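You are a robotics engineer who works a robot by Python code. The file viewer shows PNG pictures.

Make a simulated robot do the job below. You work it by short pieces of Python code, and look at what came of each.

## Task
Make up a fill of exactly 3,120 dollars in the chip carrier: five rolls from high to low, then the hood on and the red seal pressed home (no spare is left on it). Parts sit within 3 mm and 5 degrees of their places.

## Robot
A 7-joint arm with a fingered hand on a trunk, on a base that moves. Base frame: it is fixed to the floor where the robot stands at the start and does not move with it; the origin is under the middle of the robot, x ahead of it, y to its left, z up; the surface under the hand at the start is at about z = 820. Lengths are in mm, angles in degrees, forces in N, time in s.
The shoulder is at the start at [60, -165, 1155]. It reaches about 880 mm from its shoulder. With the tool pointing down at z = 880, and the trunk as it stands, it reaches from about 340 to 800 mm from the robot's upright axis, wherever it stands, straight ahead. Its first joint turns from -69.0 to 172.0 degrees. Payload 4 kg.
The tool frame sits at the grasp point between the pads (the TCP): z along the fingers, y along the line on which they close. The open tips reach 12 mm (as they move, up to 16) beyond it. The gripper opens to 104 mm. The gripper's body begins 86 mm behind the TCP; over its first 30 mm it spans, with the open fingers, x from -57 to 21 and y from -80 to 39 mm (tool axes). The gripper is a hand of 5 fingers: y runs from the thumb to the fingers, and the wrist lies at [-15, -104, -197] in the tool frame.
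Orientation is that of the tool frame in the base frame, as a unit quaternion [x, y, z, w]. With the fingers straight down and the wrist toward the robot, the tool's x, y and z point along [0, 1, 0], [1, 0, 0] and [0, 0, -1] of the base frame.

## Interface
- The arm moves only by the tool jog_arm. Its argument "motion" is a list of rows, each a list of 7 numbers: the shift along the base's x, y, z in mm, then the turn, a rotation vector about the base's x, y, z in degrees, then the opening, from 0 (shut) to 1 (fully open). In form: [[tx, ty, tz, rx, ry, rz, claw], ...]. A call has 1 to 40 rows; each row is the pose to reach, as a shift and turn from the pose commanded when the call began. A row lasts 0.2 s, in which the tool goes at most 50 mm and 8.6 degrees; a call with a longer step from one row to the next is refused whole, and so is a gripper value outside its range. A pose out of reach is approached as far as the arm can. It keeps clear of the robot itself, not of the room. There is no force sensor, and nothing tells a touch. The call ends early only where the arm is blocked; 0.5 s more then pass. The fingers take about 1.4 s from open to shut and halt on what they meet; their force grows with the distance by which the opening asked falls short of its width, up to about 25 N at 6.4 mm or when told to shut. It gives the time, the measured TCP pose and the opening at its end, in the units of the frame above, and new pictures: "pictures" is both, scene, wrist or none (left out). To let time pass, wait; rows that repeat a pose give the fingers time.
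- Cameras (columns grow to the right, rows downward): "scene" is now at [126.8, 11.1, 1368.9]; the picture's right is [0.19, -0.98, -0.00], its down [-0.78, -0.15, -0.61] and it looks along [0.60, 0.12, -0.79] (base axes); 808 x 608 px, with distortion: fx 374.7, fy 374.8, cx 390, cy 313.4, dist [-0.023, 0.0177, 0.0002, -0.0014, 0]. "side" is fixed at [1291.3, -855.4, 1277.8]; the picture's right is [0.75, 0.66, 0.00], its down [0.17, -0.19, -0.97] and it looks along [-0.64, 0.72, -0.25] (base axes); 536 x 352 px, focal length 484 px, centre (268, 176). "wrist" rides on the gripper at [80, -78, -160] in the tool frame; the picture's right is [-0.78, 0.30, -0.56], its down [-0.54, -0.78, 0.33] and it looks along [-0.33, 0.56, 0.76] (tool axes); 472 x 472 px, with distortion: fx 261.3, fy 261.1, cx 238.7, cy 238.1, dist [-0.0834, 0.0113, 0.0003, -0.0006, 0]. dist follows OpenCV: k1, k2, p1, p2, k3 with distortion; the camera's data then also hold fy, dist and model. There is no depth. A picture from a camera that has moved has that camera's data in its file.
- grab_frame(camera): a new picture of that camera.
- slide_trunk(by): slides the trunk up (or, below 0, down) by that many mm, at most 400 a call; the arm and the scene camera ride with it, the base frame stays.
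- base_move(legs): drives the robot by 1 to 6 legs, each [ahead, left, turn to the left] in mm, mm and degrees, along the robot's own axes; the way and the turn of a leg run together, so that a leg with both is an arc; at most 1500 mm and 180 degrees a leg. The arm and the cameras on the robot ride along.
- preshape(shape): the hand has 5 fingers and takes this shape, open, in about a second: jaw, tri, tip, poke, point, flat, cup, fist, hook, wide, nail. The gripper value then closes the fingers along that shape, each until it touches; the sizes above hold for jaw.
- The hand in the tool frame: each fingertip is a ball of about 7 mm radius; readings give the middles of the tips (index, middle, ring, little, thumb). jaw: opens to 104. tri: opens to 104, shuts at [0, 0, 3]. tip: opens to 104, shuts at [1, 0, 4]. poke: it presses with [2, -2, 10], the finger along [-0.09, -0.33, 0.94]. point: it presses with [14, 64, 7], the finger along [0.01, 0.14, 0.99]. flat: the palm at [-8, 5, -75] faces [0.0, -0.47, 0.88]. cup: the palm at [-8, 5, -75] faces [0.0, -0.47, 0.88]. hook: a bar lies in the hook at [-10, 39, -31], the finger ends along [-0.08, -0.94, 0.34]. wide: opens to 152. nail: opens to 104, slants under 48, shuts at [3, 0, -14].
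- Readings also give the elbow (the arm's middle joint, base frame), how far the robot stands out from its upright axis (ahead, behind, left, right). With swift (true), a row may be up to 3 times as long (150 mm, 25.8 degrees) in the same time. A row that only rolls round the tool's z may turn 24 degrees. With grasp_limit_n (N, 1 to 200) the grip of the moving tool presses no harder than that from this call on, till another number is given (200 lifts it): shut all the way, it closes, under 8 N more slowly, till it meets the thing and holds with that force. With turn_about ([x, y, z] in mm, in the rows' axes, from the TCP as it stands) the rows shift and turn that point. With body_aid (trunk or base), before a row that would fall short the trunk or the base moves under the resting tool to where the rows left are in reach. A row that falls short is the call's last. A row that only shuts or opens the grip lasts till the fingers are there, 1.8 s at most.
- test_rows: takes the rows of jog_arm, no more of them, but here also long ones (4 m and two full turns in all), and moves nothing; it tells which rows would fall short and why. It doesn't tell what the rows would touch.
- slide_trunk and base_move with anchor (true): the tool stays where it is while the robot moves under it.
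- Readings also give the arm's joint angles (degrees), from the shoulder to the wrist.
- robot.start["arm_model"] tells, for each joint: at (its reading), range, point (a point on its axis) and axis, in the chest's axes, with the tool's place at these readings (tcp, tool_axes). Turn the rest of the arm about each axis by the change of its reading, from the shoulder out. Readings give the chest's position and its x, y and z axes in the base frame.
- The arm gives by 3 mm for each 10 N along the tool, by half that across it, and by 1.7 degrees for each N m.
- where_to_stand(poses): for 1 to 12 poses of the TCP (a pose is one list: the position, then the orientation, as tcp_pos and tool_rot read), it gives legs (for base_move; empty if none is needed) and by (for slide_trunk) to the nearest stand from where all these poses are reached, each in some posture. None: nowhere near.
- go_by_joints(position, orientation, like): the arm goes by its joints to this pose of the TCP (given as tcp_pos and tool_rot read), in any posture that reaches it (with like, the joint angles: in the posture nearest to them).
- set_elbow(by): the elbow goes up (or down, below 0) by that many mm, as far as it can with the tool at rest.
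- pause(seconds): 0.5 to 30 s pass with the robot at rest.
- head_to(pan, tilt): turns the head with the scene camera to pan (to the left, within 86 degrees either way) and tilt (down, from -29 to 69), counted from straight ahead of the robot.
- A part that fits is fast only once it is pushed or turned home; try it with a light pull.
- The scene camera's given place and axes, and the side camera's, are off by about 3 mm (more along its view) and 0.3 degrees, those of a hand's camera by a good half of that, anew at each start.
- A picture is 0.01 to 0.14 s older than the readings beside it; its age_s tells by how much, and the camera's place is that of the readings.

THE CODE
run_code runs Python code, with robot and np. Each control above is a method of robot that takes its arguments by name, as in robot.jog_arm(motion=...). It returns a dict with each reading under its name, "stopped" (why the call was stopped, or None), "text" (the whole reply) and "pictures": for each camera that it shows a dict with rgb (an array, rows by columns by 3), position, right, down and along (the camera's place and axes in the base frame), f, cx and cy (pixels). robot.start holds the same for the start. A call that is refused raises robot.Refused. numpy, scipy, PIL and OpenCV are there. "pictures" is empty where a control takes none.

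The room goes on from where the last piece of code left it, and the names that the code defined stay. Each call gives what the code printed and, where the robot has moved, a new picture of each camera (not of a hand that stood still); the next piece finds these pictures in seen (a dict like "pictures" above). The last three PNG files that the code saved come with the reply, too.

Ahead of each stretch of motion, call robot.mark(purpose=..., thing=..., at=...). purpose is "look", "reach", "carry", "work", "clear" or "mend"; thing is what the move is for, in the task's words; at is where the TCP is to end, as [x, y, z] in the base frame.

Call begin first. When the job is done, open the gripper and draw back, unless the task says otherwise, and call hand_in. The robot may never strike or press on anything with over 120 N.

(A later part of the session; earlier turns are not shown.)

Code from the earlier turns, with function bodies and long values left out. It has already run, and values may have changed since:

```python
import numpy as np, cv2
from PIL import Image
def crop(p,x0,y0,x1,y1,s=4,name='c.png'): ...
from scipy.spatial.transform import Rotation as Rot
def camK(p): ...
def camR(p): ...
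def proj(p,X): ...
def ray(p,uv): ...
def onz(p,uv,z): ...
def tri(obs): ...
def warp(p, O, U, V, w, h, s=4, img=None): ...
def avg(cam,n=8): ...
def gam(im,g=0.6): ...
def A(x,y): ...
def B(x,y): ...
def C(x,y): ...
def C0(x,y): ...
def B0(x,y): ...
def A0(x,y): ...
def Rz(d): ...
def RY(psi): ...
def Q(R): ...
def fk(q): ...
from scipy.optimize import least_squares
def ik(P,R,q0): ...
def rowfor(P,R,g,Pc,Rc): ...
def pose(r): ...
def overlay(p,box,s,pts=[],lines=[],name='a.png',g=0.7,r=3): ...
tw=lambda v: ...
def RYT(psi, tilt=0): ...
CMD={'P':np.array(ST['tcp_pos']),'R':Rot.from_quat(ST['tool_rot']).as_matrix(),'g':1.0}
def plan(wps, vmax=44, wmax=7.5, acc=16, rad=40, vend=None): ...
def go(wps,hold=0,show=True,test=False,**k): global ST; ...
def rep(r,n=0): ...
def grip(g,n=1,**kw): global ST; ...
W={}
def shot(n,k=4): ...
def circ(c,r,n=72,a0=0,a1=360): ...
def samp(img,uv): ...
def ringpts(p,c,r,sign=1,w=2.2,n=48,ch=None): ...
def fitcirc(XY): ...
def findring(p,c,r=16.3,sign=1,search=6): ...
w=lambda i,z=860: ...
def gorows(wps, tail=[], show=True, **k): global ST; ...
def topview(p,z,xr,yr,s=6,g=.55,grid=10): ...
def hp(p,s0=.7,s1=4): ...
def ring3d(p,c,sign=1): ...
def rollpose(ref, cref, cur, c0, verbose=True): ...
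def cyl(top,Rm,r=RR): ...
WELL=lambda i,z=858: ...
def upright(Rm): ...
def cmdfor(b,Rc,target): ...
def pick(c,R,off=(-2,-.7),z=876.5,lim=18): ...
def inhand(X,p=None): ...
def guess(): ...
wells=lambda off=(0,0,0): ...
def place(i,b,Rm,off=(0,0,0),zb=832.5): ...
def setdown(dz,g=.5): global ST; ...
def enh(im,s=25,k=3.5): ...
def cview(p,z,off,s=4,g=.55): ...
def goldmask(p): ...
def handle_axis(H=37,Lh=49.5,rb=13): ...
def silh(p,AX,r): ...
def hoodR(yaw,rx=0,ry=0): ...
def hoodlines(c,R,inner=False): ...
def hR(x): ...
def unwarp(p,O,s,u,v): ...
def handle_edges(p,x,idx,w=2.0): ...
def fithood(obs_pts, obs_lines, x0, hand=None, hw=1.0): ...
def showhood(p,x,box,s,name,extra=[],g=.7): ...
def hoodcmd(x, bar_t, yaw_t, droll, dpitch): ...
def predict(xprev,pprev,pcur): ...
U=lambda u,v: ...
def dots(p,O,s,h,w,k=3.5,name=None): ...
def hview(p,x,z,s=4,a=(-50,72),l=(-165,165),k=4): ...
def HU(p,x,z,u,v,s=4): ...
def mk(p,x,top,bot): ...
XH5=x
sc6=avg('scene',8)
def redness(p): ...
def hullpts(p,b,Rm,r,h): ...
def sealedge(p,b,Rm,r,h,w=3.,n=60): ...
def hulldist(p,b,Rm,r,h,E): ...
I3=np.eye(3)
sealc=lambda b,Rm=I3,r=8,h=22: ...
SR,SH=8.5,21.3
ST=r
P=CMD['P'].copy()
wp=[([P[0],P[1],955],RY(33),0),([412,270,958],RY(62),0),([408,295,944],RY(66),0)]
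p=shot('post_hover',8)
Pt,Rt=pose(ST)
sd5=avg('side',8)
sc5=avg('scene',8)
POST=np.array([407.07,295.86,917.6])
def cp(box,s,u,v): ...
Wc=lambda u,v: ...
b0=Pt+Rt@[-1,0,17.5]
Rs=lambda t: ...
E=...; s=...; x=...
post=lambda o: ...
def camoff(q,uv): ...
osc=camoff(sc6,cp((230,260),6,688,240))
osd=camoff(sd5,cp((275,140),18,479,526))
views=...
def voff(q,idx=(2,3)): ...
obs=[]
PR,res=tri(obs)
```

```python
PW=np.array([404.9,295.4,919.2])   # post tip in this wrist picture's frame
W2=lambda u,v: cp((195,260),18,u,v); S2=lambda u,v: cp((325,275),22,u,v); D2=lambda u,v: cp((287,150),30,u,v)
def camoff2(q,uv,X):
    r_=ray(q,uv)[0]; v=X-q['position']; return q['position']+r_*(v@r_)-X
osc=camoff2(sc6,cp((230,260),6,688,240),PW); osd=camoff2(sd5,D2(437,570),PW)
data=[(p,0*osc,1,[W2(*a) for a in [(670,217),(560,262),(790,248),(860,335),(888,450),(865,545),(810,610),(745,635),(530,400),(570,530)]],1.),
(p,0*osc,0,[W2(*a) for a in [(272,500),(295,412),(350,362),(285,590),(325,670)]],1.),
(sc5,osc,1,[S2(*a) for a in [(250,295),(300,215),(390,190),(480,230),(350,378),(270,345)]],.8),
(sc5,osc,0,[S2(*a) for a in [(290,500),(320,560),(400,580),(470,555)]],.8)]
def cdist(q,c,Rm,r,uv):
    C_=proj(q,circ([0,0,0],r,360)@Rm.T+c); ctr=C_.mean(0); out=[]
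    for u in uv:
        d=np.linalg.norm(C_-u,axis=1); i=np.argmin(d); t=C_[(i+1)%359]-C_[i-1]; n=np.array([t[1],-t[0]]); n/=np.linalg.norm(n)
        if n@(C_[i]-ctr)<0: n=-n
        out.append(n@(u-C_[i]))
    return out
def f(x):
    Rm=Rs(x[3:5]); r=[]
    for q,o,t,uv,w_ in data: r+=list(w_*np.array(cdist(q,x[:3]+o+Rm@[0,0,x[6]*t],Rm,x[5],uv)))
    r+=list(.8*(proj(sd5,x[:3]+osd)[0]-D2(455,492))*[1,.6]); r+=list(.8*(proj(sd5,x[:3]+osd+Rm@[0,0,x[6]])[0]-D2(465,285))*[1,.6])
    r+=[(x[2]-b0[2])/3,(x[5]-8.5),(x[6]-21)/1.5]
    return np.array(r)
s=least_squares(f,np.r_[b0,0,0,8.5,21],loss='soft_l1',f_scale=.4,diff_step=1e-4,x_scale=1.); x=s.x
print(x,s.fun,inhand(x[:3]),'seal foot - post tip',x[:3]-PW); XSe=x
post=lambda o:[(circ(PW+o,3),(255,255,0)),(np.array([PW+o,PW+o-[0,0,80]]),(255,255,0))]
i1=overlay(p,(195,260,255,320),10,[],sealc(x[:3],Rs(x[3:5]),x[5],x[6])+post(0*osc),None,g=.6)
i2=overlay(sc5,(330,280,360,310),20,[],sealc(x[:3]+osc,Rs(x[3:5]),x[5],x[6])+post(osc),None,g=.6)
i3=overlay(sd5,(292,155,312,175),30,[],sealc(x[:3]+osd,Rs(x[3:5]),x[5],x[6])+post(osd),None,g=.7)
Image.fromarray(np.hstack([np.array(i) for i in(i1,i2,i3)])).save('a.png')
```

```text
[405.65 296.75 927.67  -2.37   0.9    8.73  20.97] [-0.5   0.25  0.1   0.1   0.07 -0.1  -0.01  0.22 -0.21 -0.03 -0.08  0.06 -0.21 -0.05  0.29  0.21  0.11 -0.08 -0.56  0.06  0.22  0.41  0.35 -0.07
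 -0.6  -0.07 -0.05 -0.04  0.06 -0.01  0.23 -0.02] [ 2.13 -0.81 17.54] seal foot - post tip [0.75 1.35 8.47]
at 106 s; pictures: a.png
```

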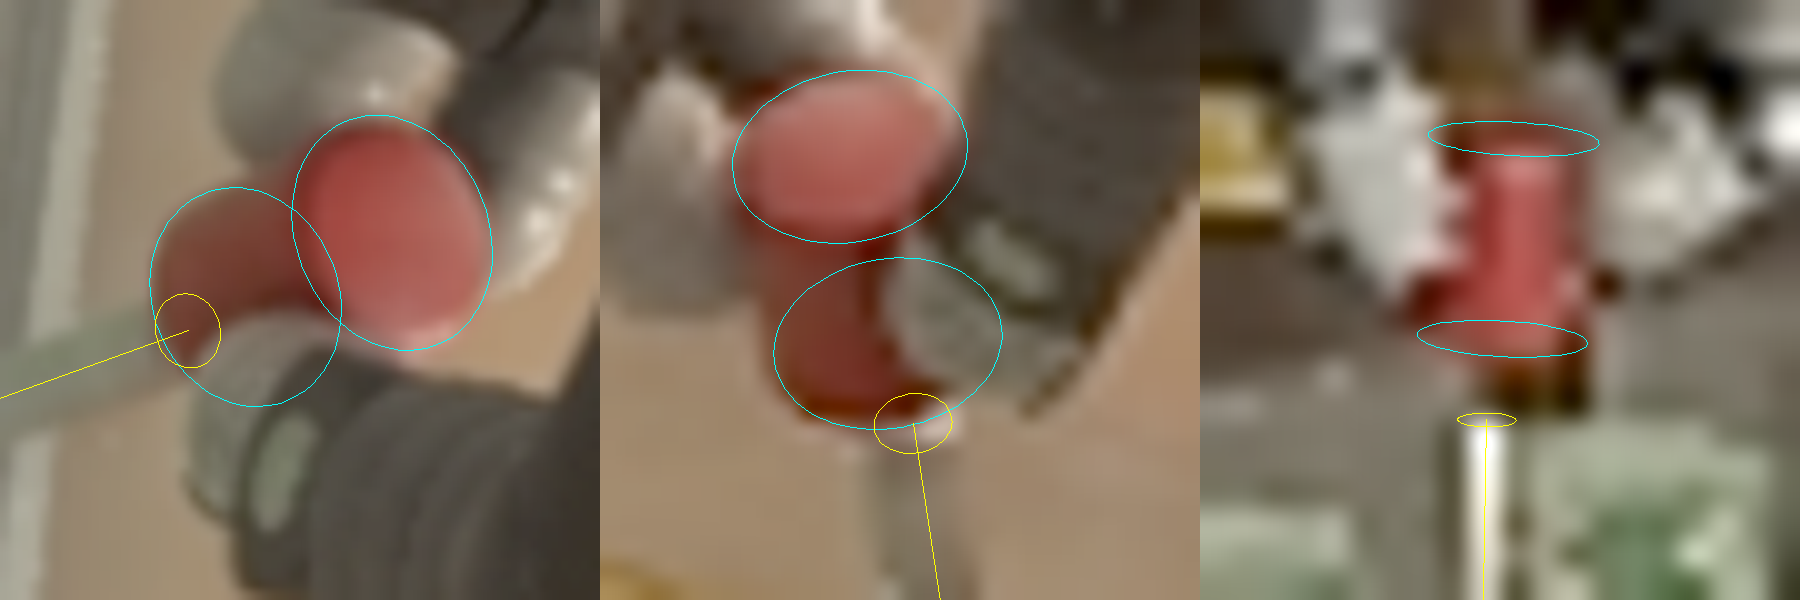

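```python
Rc=upright(Rs(XSe[3:5]))
P1,R1=cmdfor(XSe[:3],Rc,PW+[0,0,4]); P2,_=cmdfor(XSe[:3],Rc,PW+[0,0,-7])
d0=P1-CMD['P']; d1=P2-CMD['P']; rv=np.degrees(Rot.from_matrix(R1@CMD['R'].T).as_rotvec())
rows=[list(d0*[.8,.8,.5])+list(rv*.8)+[0]]+[list(d0+(d1-d0)*f)+list(rv)+[0] for f in (0,.22,.48,.76,1.)]
r=robot.jog_arm(motion=rows); CMD.update(P=P2,R=R1); ST=r; rep(r)
p=shot('post_half',8); sd5=avg('side',8); sc5=avg('scene',8)
def show3(c,Rm=I3,name='a.png',o=np.zeros(3)):
    i1=overlay(p,(195,260,255,320),10,[],sealc(c+o,Rm,8.7,21)+post(o),None,g=.6)
    i2=overlay(sc5,(328,280,363,315),600/35,[],sealc(c+osc,Rm,8.7,21)+post(osc),None,g=.6).resize((600,600))
    i3=overlay(sd5,(289,156,313,180),25,[],sealc(c+osd,Rm,8.7,21)+post(osd),None,g=.7)
    Image.fromarray(np.hstack([np.array(i) for i in(i1,i2,i3)])).save(name)
o=np.mean([ring3d(p,WELL(i,898))[0]-ring3d(W['post_hover'],WELL(i,898))[0] for i in (1,4)],0); print(o)
show3(PW+[0,0,-7],o=o)
```

```text
rows 0 t 107.9 stopped None P [406.9 294.1 929.7] dP [-0.07  1.18  1.15] dR [-0.0, -0.07, -0.01] w 9.5 
 tips [[8.7, 11.9, 3.7], [-8.1, 10.7, 4.2], [-25.4, -4.0, -65.2], [-37.0, -4.7, -70.8], [1.7, -11.9, 3.3]] 
 q [94.7, 20.7, -100.6, 104.7, -104.3, 43.2, -154.5] chest [-66.4, 140.3, 1152.2]
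[1.11 1.24 0.68]
at 108 s; pictures: scene, wrist, side, a.png
```

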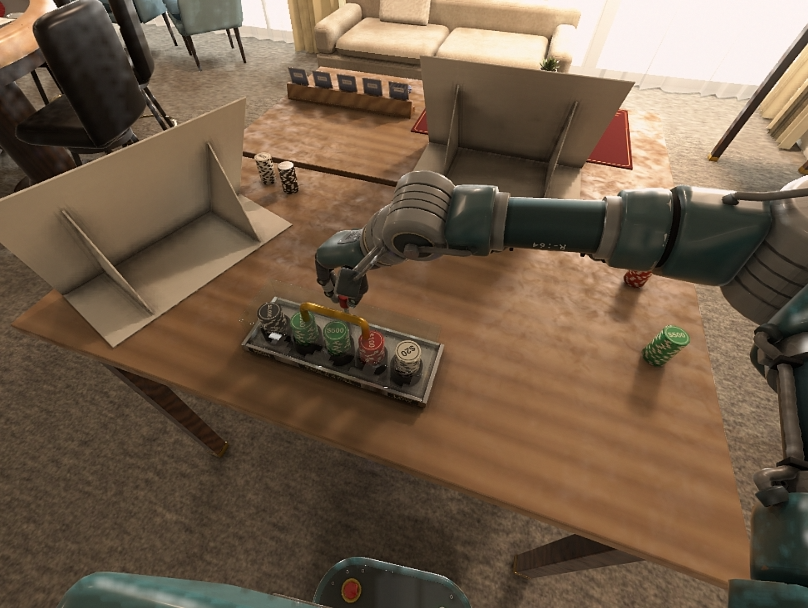

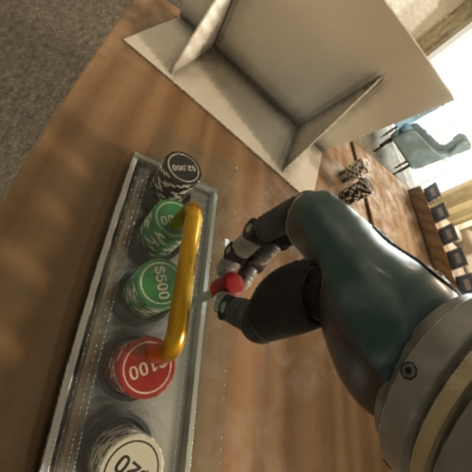

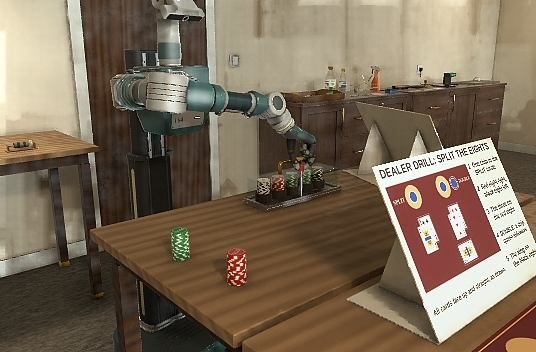

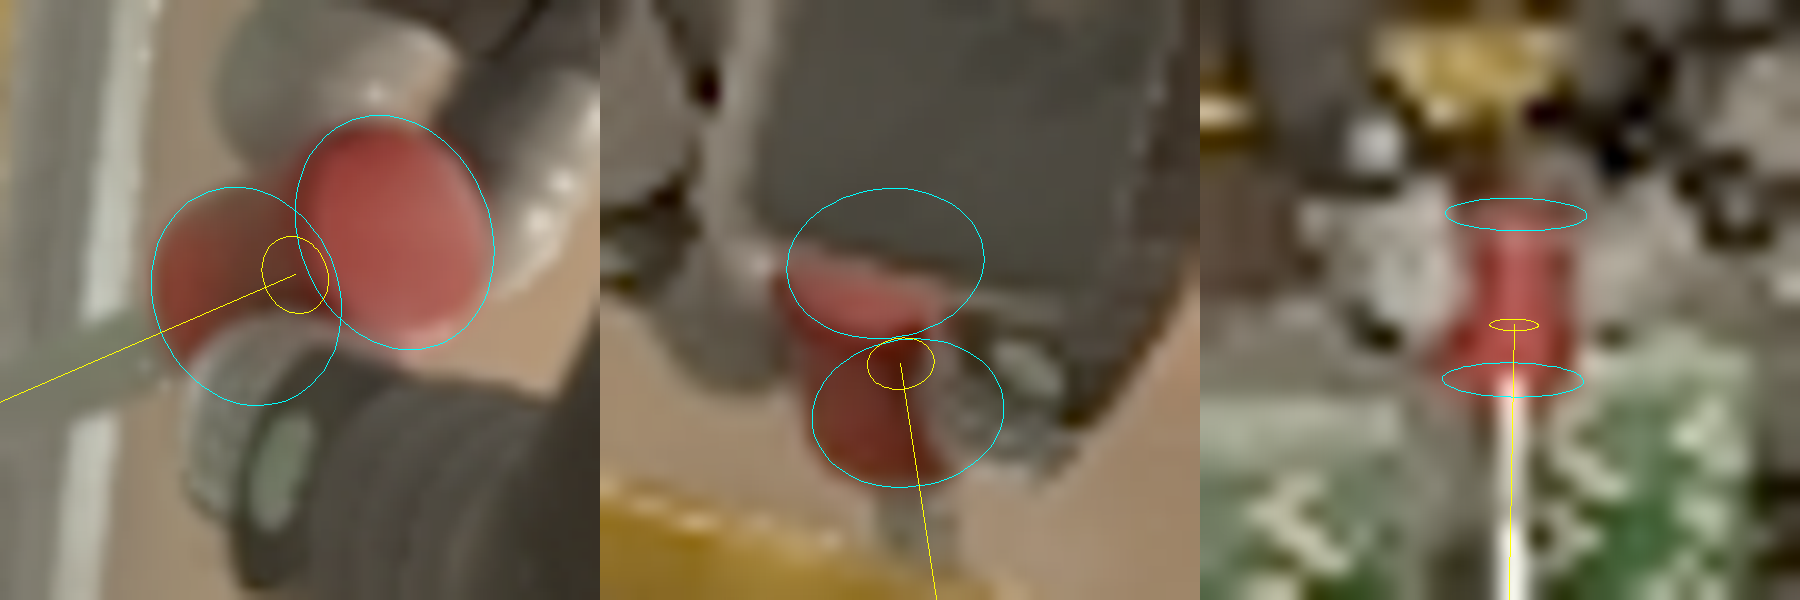

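```python
robot.mark(purpose="work",thing="red seal",at=[407,294,918])
rows=[[0,0,-z,0,0,0,0] for z in (1.5,4,6.5,9,10.5,11.5,11.5)]
r=robot.jog_arm(motion=rows,grasp_limit_n=22); CMD['P']=CMD['P']+[0,0,-11.5]; ST=r; rep(r)
p=shot('post_down',8); sd5=avg('side',8); sc5=avg('scene',8)
o=np.mean([ring3d(p,WELL(i,898))[0]-ring3d(W['post_hover'],WELL(i,898))[0] for i in (1,4)],0); print(o)
show3(PW+[0,0,-15.5],o=o)
```

```text
rows 0 t 109.8 stopped None P [407.4 291.8 921.8] dP [ 0.43 -1.12  4.75] dR [0.11, -0.09, -0.01] w 5.3 
 tips [[10.3, 12.3, 3.6], [-9.7, 2.8, 1.2], [-25.4, -4.0, -65.2], [-37.0, -4.7, -70.8], [1.0, -9.6, 1.5]] 
 q [93.7, 20.7, -101.1, 104.3, -105.3, 42.5, -154.5] chest [-66.9, 138.6, 1152.7]
[ 0.86  1.27 -0.61]
at 110 s; pictures: scene, wrist, side, a.png
```

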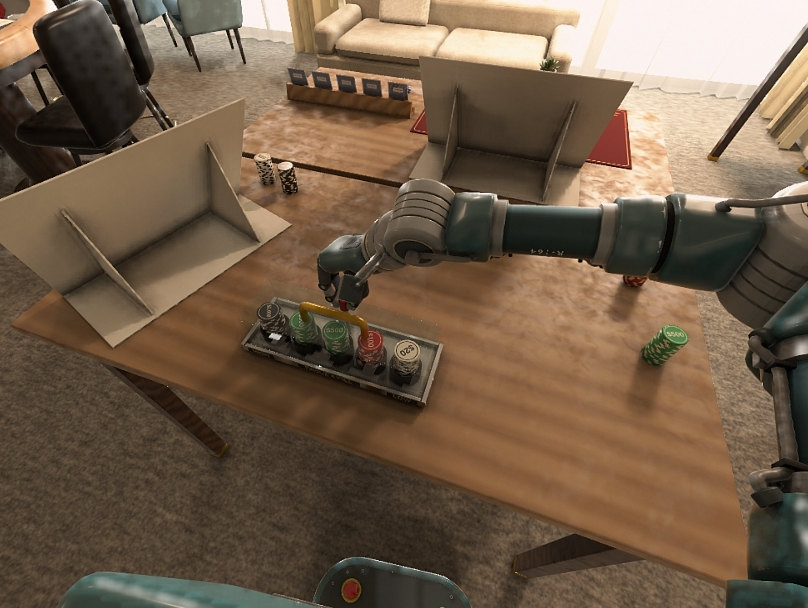

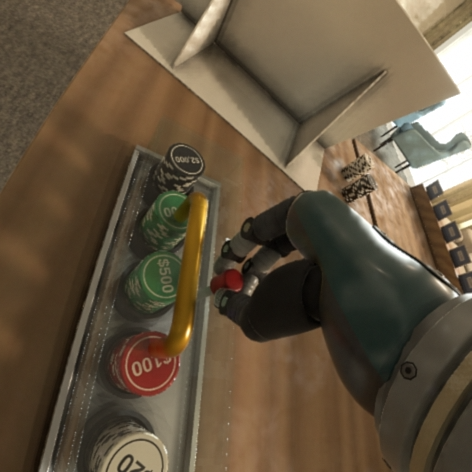

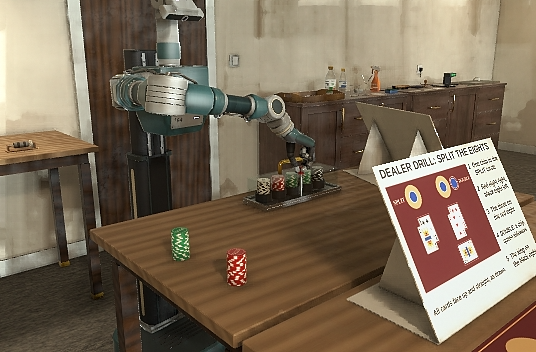

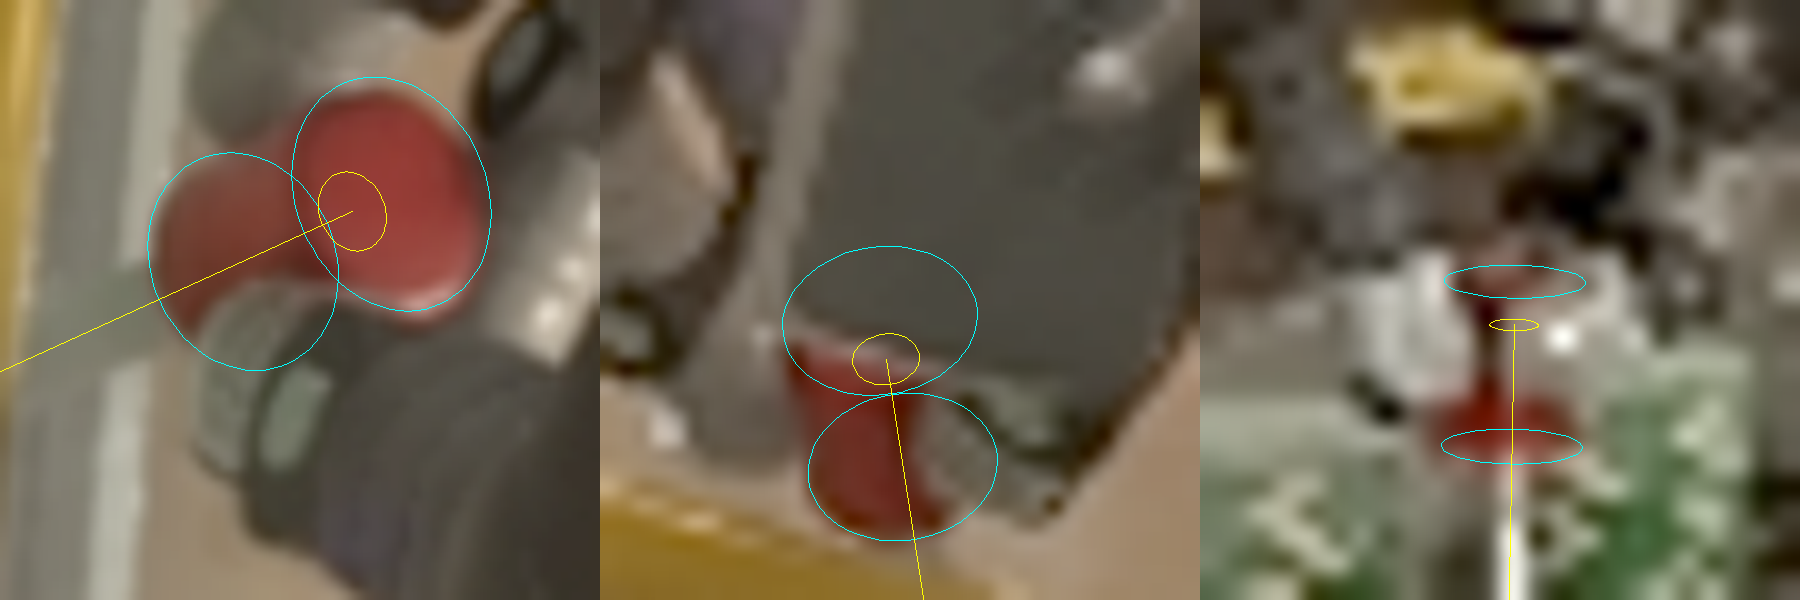

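```python
robot.mark(purpose="clear",thing="red seal",at=[407,294,952])
r=robot.jog_arm(motion=[[0,0,3.5,0,0,0,.08],[0,0,3.5,0,0,0,.32]],grasp_limit_n=12); CMD['P']=CMD['P']+[0,0,3.5]; CMD['g']=.32; ST=r; rep(r)
p=shot('post_free',8); sd5=avg('side',8); sc5=avg('scene',8)
o=np.mean([ring3d(p,WELL(i,898))[0]-ring3d(W['post_hover'],WELL(i,898))[0] for i in (1,4)],0); print(o)
show3(PW+[0,0,-15.5],o=o)
Rp=RY(70); tip=np.array([2,-2,10.])
SEALTOP=np.array([406.2,296.6,925.])
go([(CMD['P']+[0,0,18],CMD['R'],.36),(SEALTOP+[0,0,20]-Rp@tip-[0,1.3,0],Rp,.5)],rad=8,acc=10)
r=robot.preshape(shape="poke"); ST=r; CMD['g']=1.0; rep(r); print(r['text'])
p=shot('poke_hover',8); sd6=avg('side',8); sc7=avg('scene',8)
Pt,Rt=pose(ST)
overlay(p,(150,225,290,345),7,[Pt+Rt@np.array(t) for t in ST['fingertips']]+[Pt+Rt@tip],sealc(np.array([406.2,296.6,903.7]),I3,8.7,21),'b.png',g=.6)
crop(gam(sd6['rgb'],.7),270,130,335,190,15,'c.png')
```

```text
rows 0 t 111.5 stopped None P [407.  294.7 921.5] dP [0.03 1.78 0.95] dR [0.06, -0.32, -0.02] w 33.6 
 tips [[9.4, 23.8, 4.4], [-9.5, 23.6, 3.9], [-25.4, -7.8, -55.7], [-36.1, -8.5, -61.9], [-0.2, -24.0, 3.4]] 
 q [93.9, 20.7, -101.0, 104.5, -105.3, 42.7, -154.3] chest [-66.5, 140.5, 1153.2]
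[-0.01  0.73  1.6 ]
rows 4 t 112.7 stopped None P [409.  298.3 956.5] dP [0.24 1.8  1.5 ] dR [-0.13, -0.09, -0.04] w 50.1 
 tips [[9.4, 33.3, 3.0], [-8.8, 34.0, 4.0], [-25.4, -7.8, -55.7], [-36.1, -8.5, -61.9], [-0.3, -32.8, 3.2]] 
 q [97.2, 18.9, -98.1, 101.2, -93.9, 47.3, -164.4] chest [-66.4, 140.6, 1153.1]
rows 0 t 114.3 stopped None P [408.8 298.1 956.4] dP [0.04 1.6  1.4 ] dR [0.0, 0.0, -0.04] w 0.0 
 tips [[2.8, 2.6, 3.6], [-9.8, -4.1, -42.4], [-25.1, -7.4, -49.3], [-38.2, -9.0, -57.8], [12.4, -0.6, -35.9]] 
 q [97.2, 19.0, -98.1, 101.3, -94.0, 47.2, -164.3] chest [-66.4, 140.4, 1153.2]
time_s: 114.3
tcp_pos: [408.8, 298.1, 956.4]
tool_rot: [0.174, 0.985, 0.0, 0.0]
width: 0.0
shape: poke
fingertips: [[2.8, 2.6, 3.6], [-9.8, -4.1, -42.4], [-25.1, -7.4, -49.3], [-38.2, -9.0, -57.8], [12.4, -0.6, -35.9]]
joint angles: [97.2, 19.0, -98.1, 101.3, -94.0, 47.2, -164.3]
elbow: [318.6, -117.1, 1190.9]
trunk travel left (down, up): [-646.0, 264.0]
robot x, y, heading: [-69.9, 143.1, -0.2]
stands out: [544.0, 240.0, 240.0, 319.0]
chest position: [-66.4, 140.4, 1153.2]
chest axes: [[1.0, 0.0002, -0.0029], [-0.0002, 1.0, 0.0012], [0.0029, -0.0012, 1.0]]
head pan, tilt: [11.2, 52.3]
at 114 s; pictures: scene, wrist, side, a.png, b.png, c.png
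```

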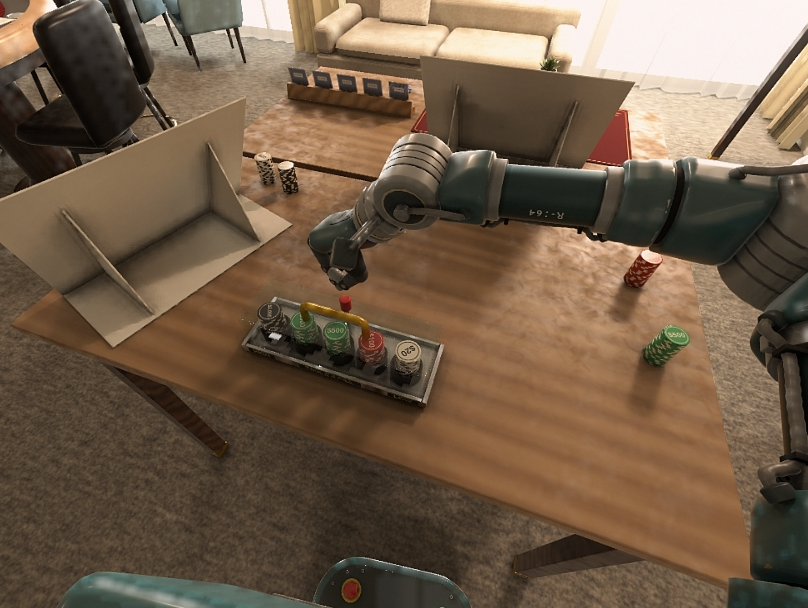

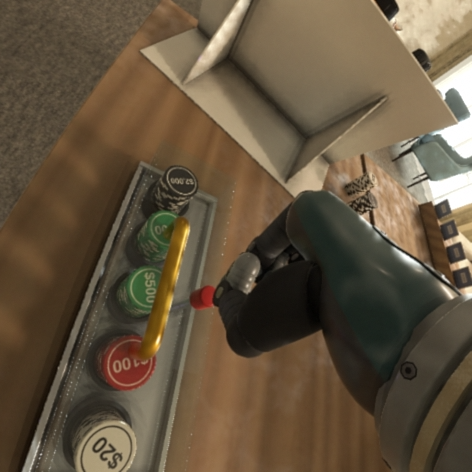

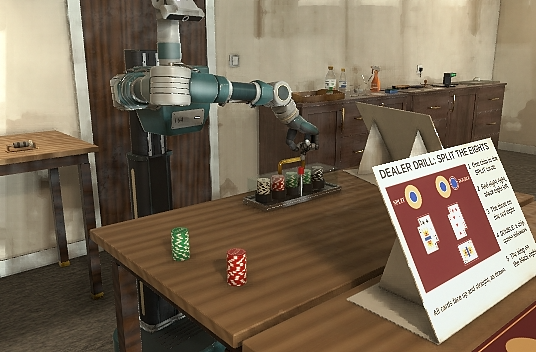

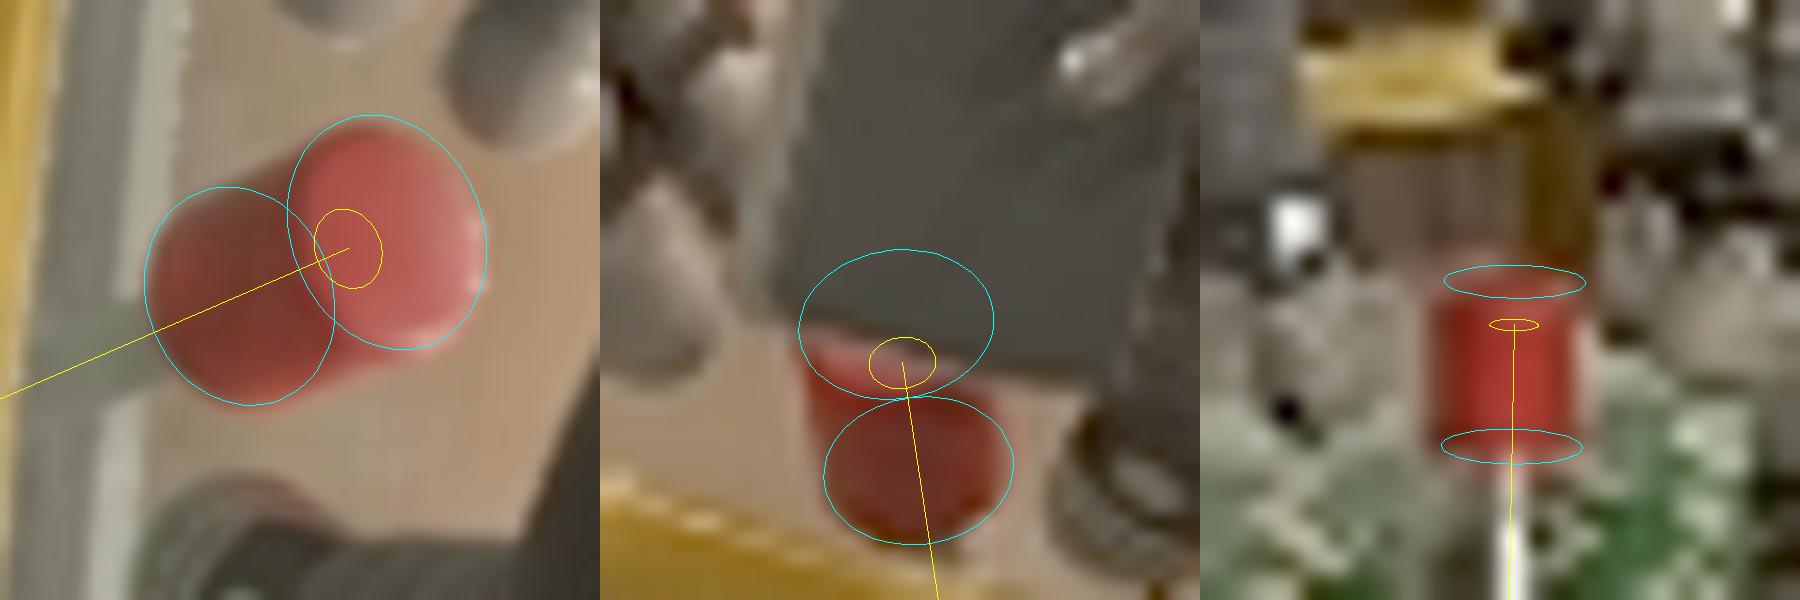

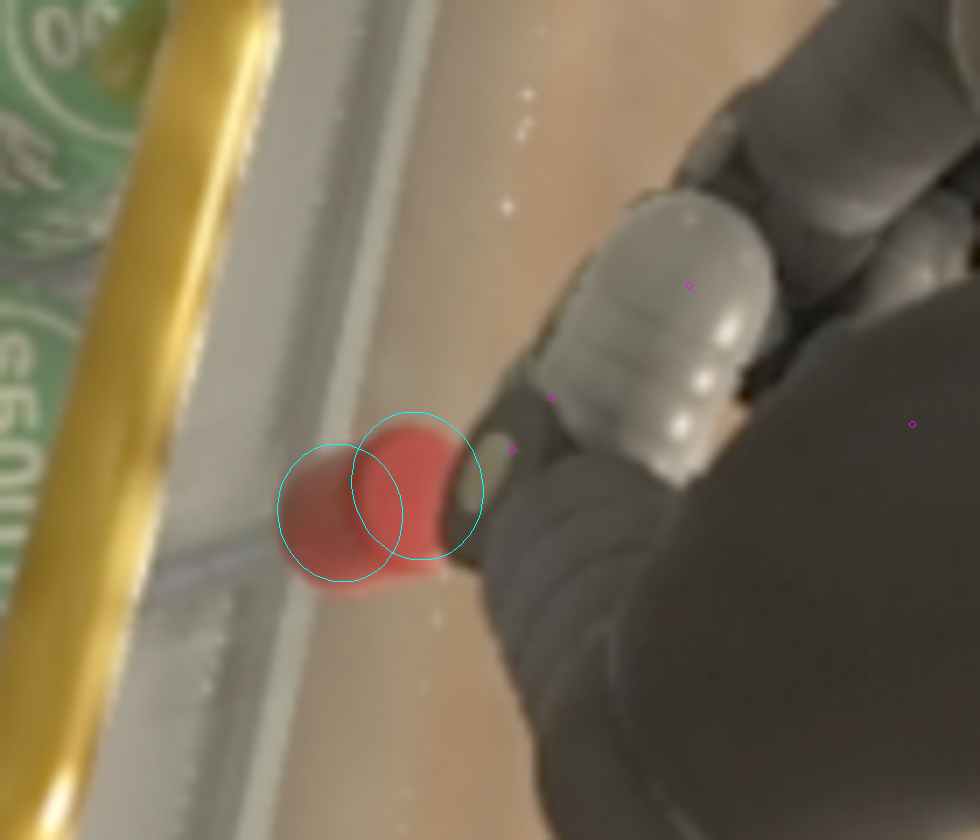

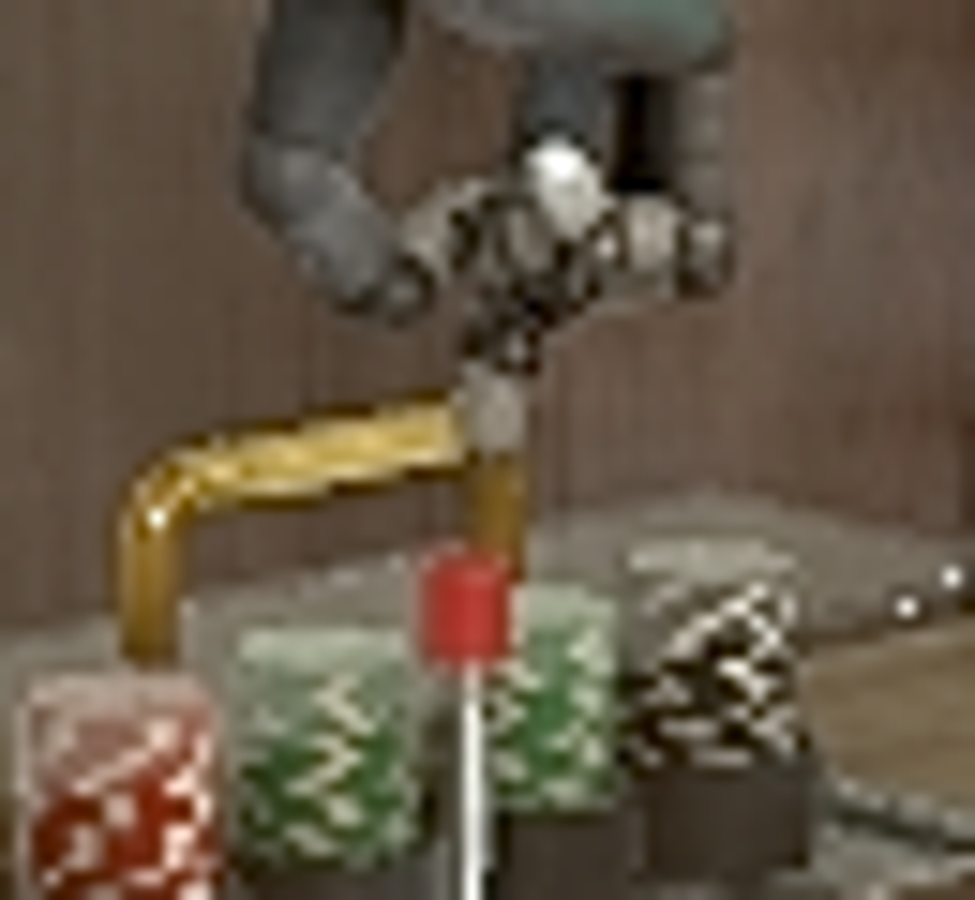

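```python
robot.mark(purpose="work",thing="red seal",at=[408,293,930])
dxy=[-.7,-4.8]
rows=[[dxy[0]*f,dxy[1]*f,-z,0,0,0,1.] for f,z in ((.6,5),(1,13),(1,19),(1,23),(1,26),(1,29),(1,29))]
r=robot.jog_arm(motion=rows); CMD['P']=CMD['P']+[dxy[0],dxy[1],-29]; ST=r; rep(r)
p=shot('poke_press',8); sd5=avg('side',8); sc5=avg('scene',8)
o=np.mean([ring3d(p,WELL(i,898))[0]-ring3d(W['post_hover'],WELL(i,898))[0] for i in (1,4)],0); print(o)
show3(PW+[0,0,-15.5],o=o)
crop(gam(sd5['rgb'],.7),270,130,335,190,15,'c.png')
```

```text
rows 0 t 115.9 stopped None P [409.  295.2 934.9] dP [0.94 3.5  8.9 ] dR [0.64, -0.35, -0.04] w 0.0 
 tips [[3.2, -2.3, 1.5], [-8.2, -4.1, -47.0], [-24.3, -6.8, -54.7], [-37.4, -9.3, -62.1], [5.8, -4.2, -40.9]] 
 q [94.9, 19.5, -99.4, 101.5, -97.1, 45.1, -163.8] chest [-66.9, 141.2, 1153.8]
[1.02 1.09 0.2 ]
at 116 s; pictures: scene, wrist, side, a.png, c.png
```

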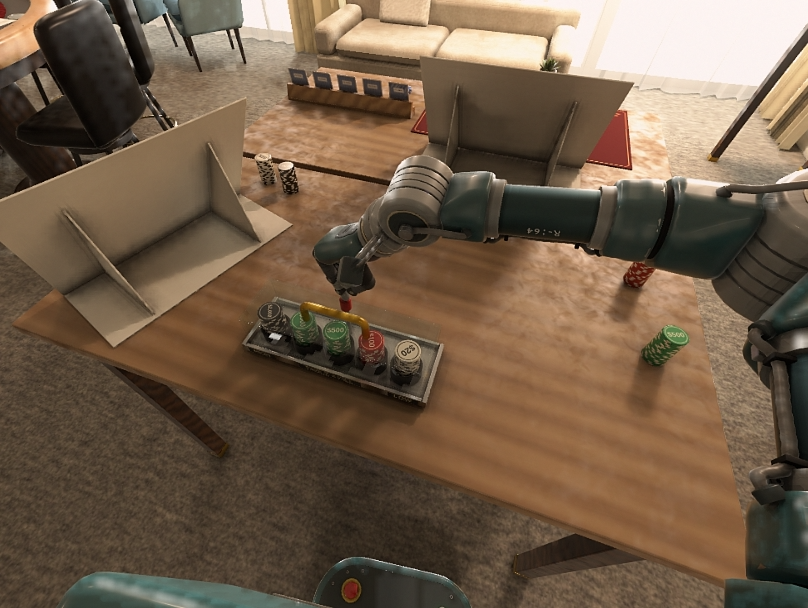

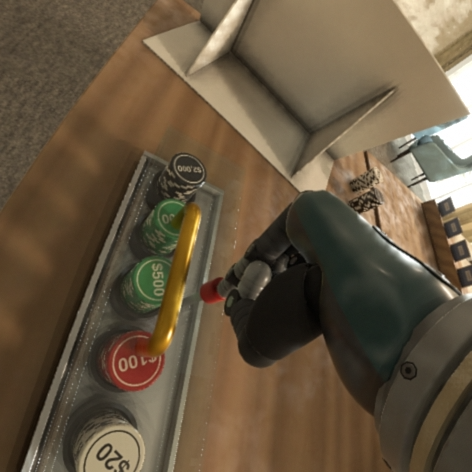

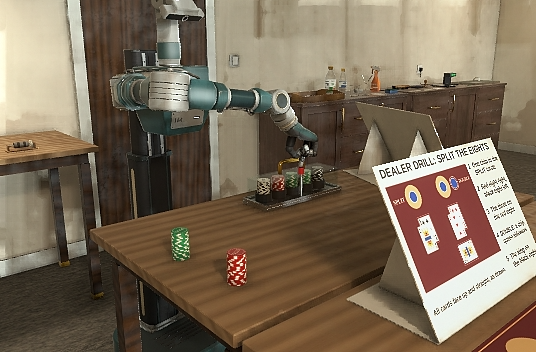

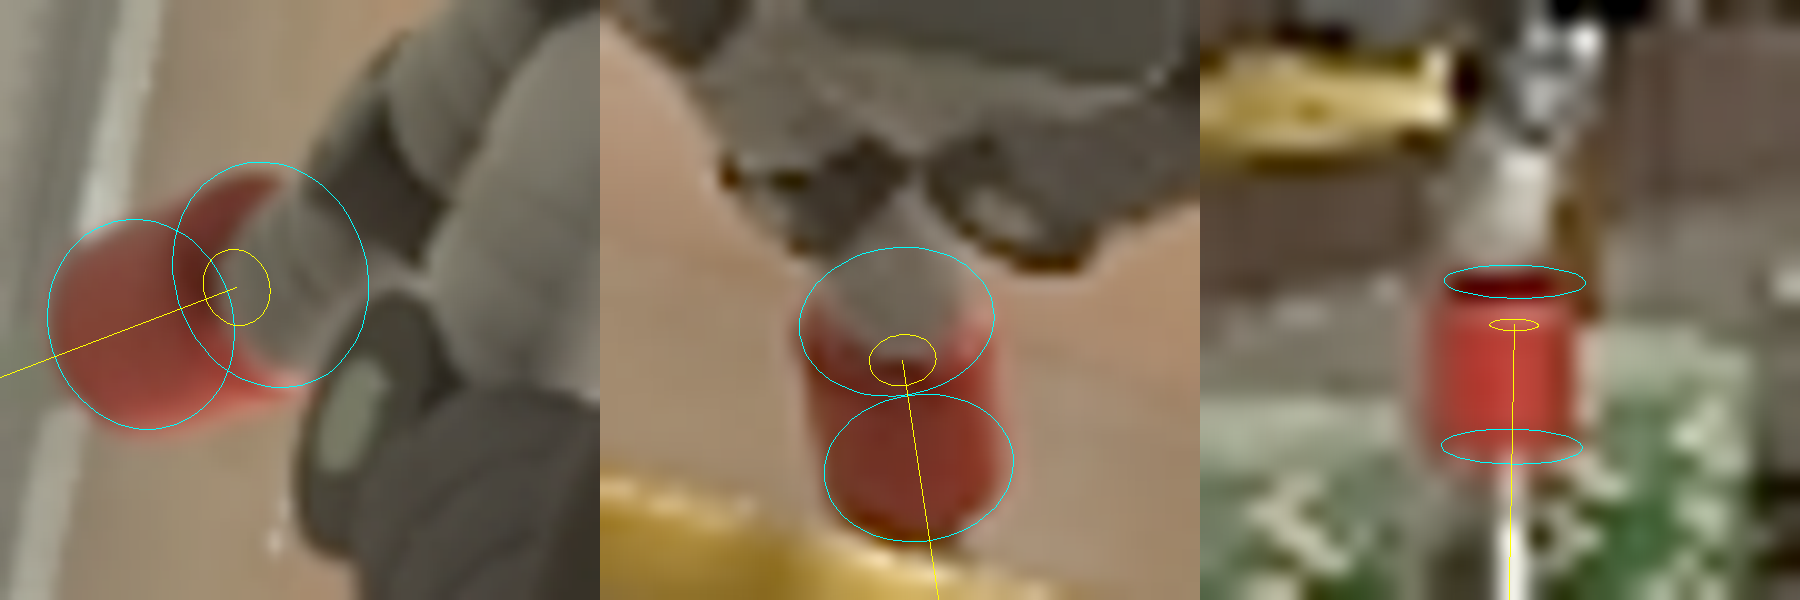

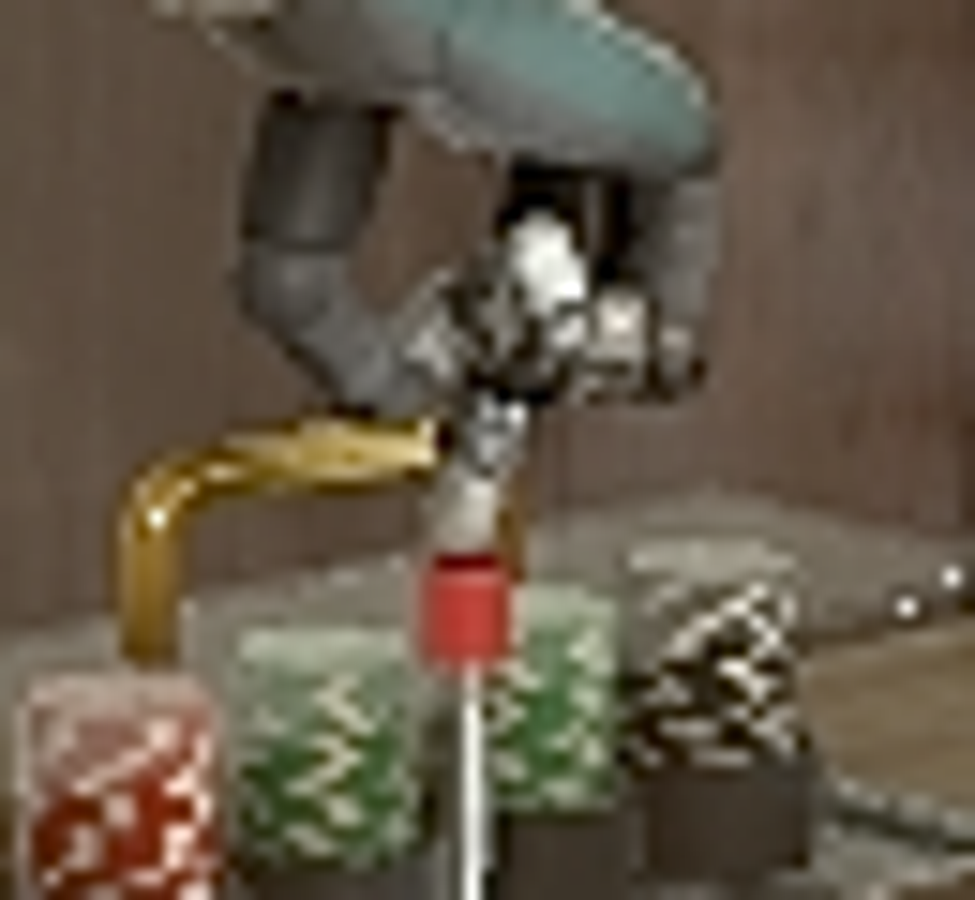

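```python
# hood's top from the handle, seal's foot from its outline, both in the same pictures
for key in ('post_free','poke_hover','poke_press'):
    q=W[key]; o=np.mean([ring3d(q,WELL(i,898))[0]-ring3d(W['post_hover'],WELL(i,898))[0] for i in (1,4)],0)
    x=np.r_[np.array([364.3,300.6,904.3])+o,-8,0,0]
    for it in range(2):
        idx=list(range(12,36)); E=handle_edges(q,x,idx)
        def f(v):
            xx=np.r_[v[:4],0,0]; AX=handle_axis()@hR(xx).T+xx[:3]; S_=dict(zip((1,-1),silh(q,AX,6+v[4]))); r=[]
            for i,sgn,uv in E:
                a=proj(q,AX[i])[0];b_=proj(q,S_[sgn][i])[0]; n=(b_-a)/np.linalg.norm(b_-a); r.append(n@(b_-uv))
            return np.array(r)
        s=least_squares(f,np.r_[x[:4],0],loss='soft_l1',f_scale=.3); x=np.r_[s.x[:4],0,0]
    print(key,'handle base',x[:3]-o,x[3],len(E))
# side camera: same offset for handle feet and seal
xh=np.array([364.6,300.8,904.0,-8,0,0])
L=hoodlines(xh[:3]+osd,hR(xh))[:1]+[circ([0,l,0],6)@hR(xh).T+xh[:3]+osd for l in(49.5,-49.5)]+list(silh(sd6,handle_axis()@hR(xh).T+xh[:3]+osd,6))+[(c_,(255,255,0)) for c_ in sealc(np.r_[PW[:2],904.0]+osd,I3,8.7,21)]
overlay(sd6,(270,150,320,185),26,[],L,'a.png')
L=hoodlines(xh[:3]+osc,hR(xh))[:1]+[circ([0,l,0],6)@hR(xh).T+xh[:3]+osc for l in(49.5,-49.5)]+list(silh(sc7,handle_axis()@hR(xh).T+xh[:3]+osc,6))+[(c_,(255,255,0)) for c_ in sealc(np.r_[PW[:2],904.0]+osc,I3,8.7,21)]
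overlay(sc7,(295,285,380,345),15,[],L,'b.png',g=.6)
```

```text
post_free handle base [363.59 298.58 903.92] -8.26654913530327 44
poke_hover handle base [360.76 296.85 913.34] -8.055615794395353 45
poke_press handle base [362.75 297.99 906.06] -8.103851987364367 42
at 116 s; pictures: a.png, b.png
```

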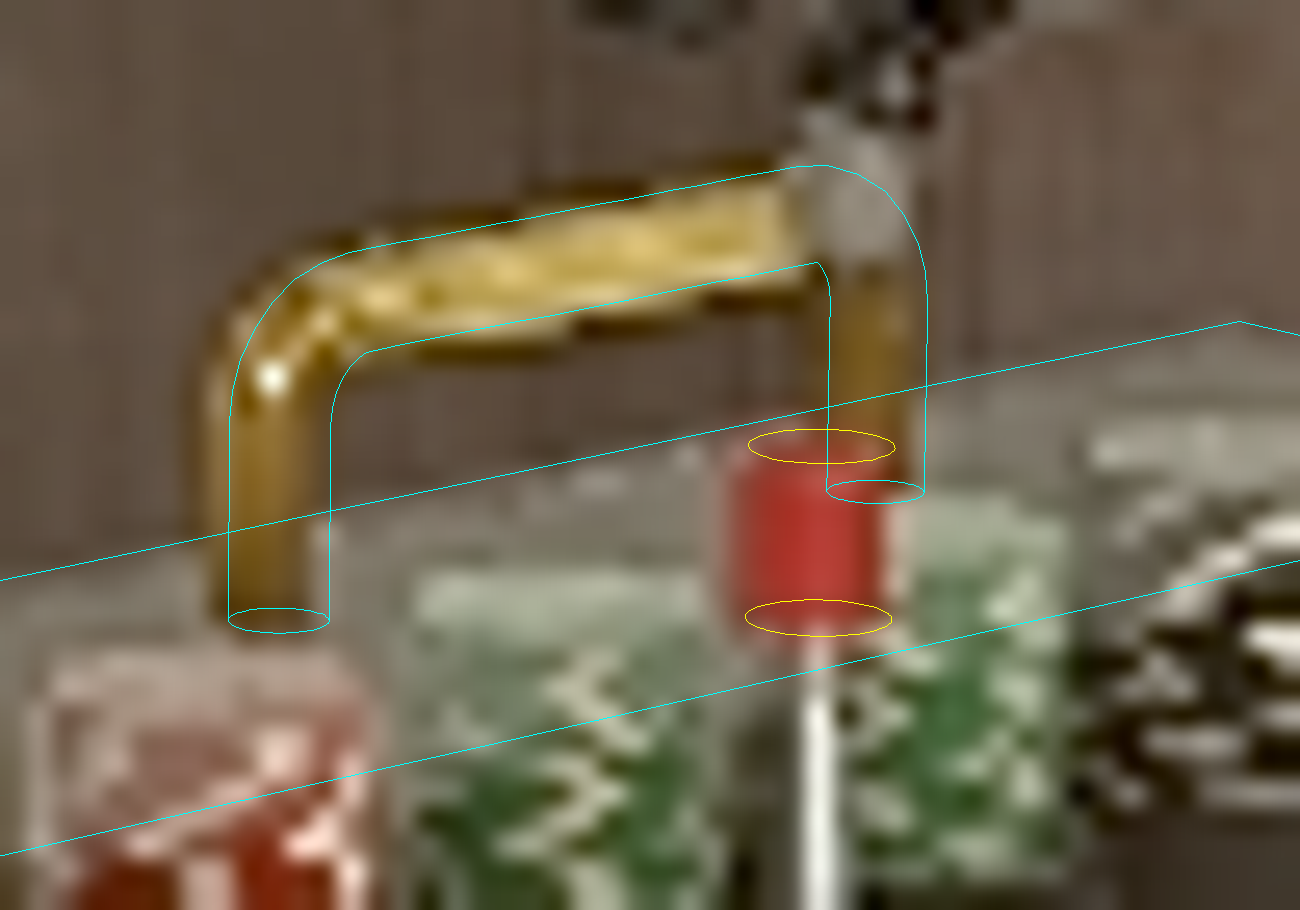

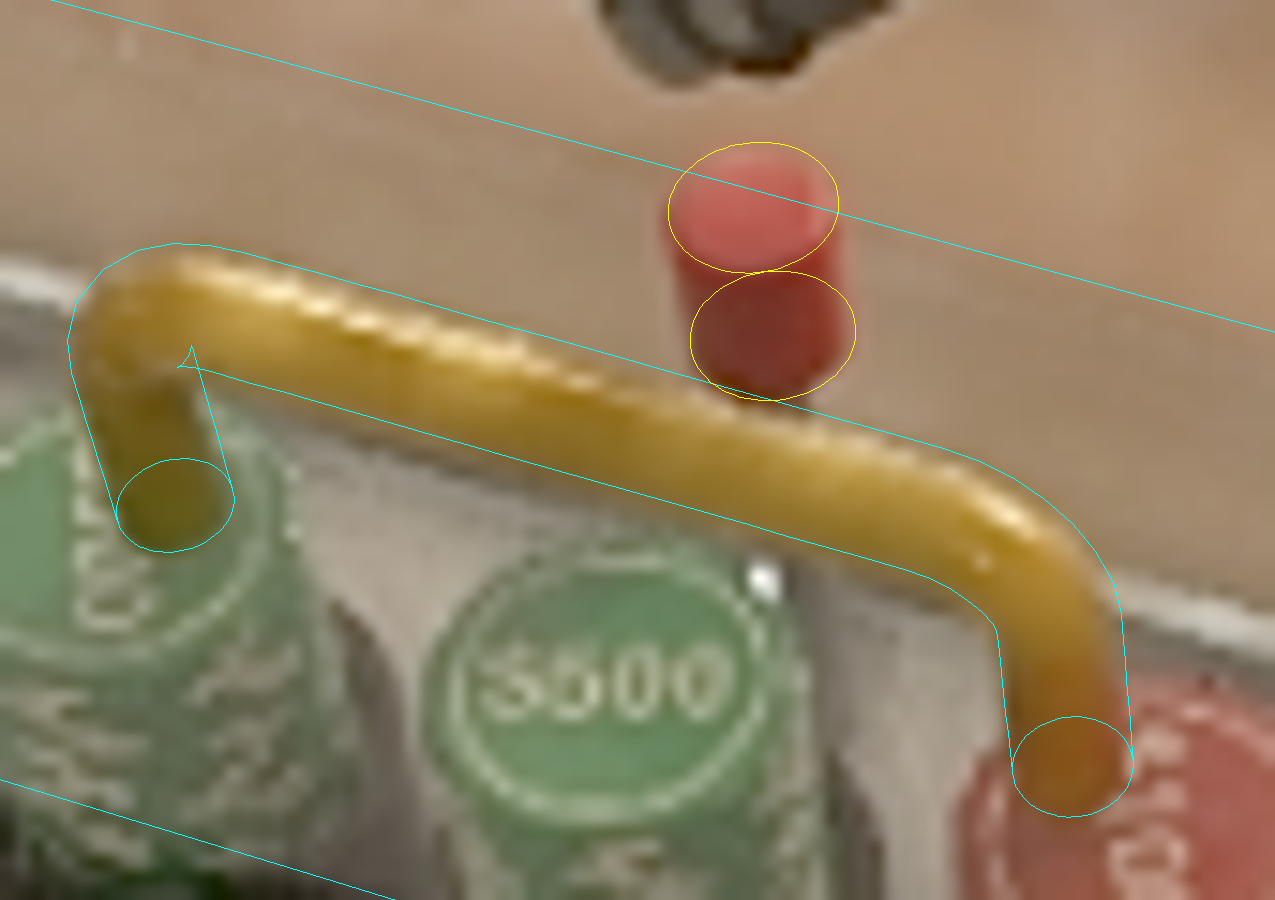

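```python
r=robot.jog_arm(motion=[[0,.4,-2,0,0,0,1.],[0,.8,-4,0,0,0,1.],[0,.8,-4,0,0,0,1.]]); CMD['P']=CMD['P']+[0,.8,-4]; ST=r; rep(r)
p=shot('poke_press2',8); sd5=avg('side',8); sc5=avg('scene',8)
o=np.mean([ring3d(p,WELL(i,898))[0]-ring3d(W['post_hover'],WELL(i,898))[0] for i in (1,4)],0); print(o)
show3(PW+[0,0,-15.5],o=o)
robot.mark(purpose="clear",thing="red seal",at=[480,30,1040])
P=CMD['P'].copy()
wp=[(P+[0,0,70],CMD['R'],1.),([480,30,1040],RY(15),1.)]
go(wp,rad=35,acc=12)
r=robot.preshape(shape="jaw"); ST=r; rep(r)
scF=avg('scene',8); sdF=avg('side',8); wF=shot('final')
crop(gam(scF['rgb'],.6),230,260,470,420,6,'b.png')
crop(gam(sdF['rgb'],.7),235,140,355,215,11,'c.png')
```

```text
rows 0 t 117.0 stopped None P [409.  297.4 934.8] dP [ 0.94  4.9  12.8 ] dR [0.75, -0.36, -0.04] w 0.0 
 tips [[3.1, -4.4, 1.8], [-8.2, -4.1, -47.0], [-24.3, -6.8, -54.7], [-37.4, -9.3, -62.1], [5.8, -4.2, -40.9]] 
 q [94.7, 19.3, -99.3, 101.1, -97.0, 44.9, -164.1] chest [-68.2, 138.8, 1153.3]
[ 0.26  0.91 -0.2 ]
rows 12 t 120.0 stopped None P [ 480.9   31.5 1040. ] dP [0.9 1.5 0. ] dR [-0.27, 0.21, 0.11] w 0.0 
 tips [[2.9, -0.8, 3.2], [-8.2, -4.1, -47.0], [-24.3, -6.8, -54.7], [-37.4, -9.3, -62.1], [5.6, -3.1, -40.3]] 
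 q [112.6, 50.8, -101.9, 112.5, -103.0, 65.2, -128.6] chest [-66.4, 138.9, 1148.6]
rows 0 t 120.9 stopped None P [ 481.    31.7 1040.1] dP [1.  1.7 0.1] dR [-0.11, 0.23, 0.11] w 97.5 
 tips [[5.4, 57.4, 2.9], [-11.1, 56.6, 5.5], [-27.3, 51.3, 2.6], [-43.8, 49.7, -15.2], [-0.1, -56.8, 2.0]] 
 q [112.6, 50.8, -101.8, 112.4, -102.9, 65.2, -128.7] chest [-66.4, 138.8, 1148.6]
at 121 s; pictures: scene, wrist, side, a.png, b.png, c.png
```

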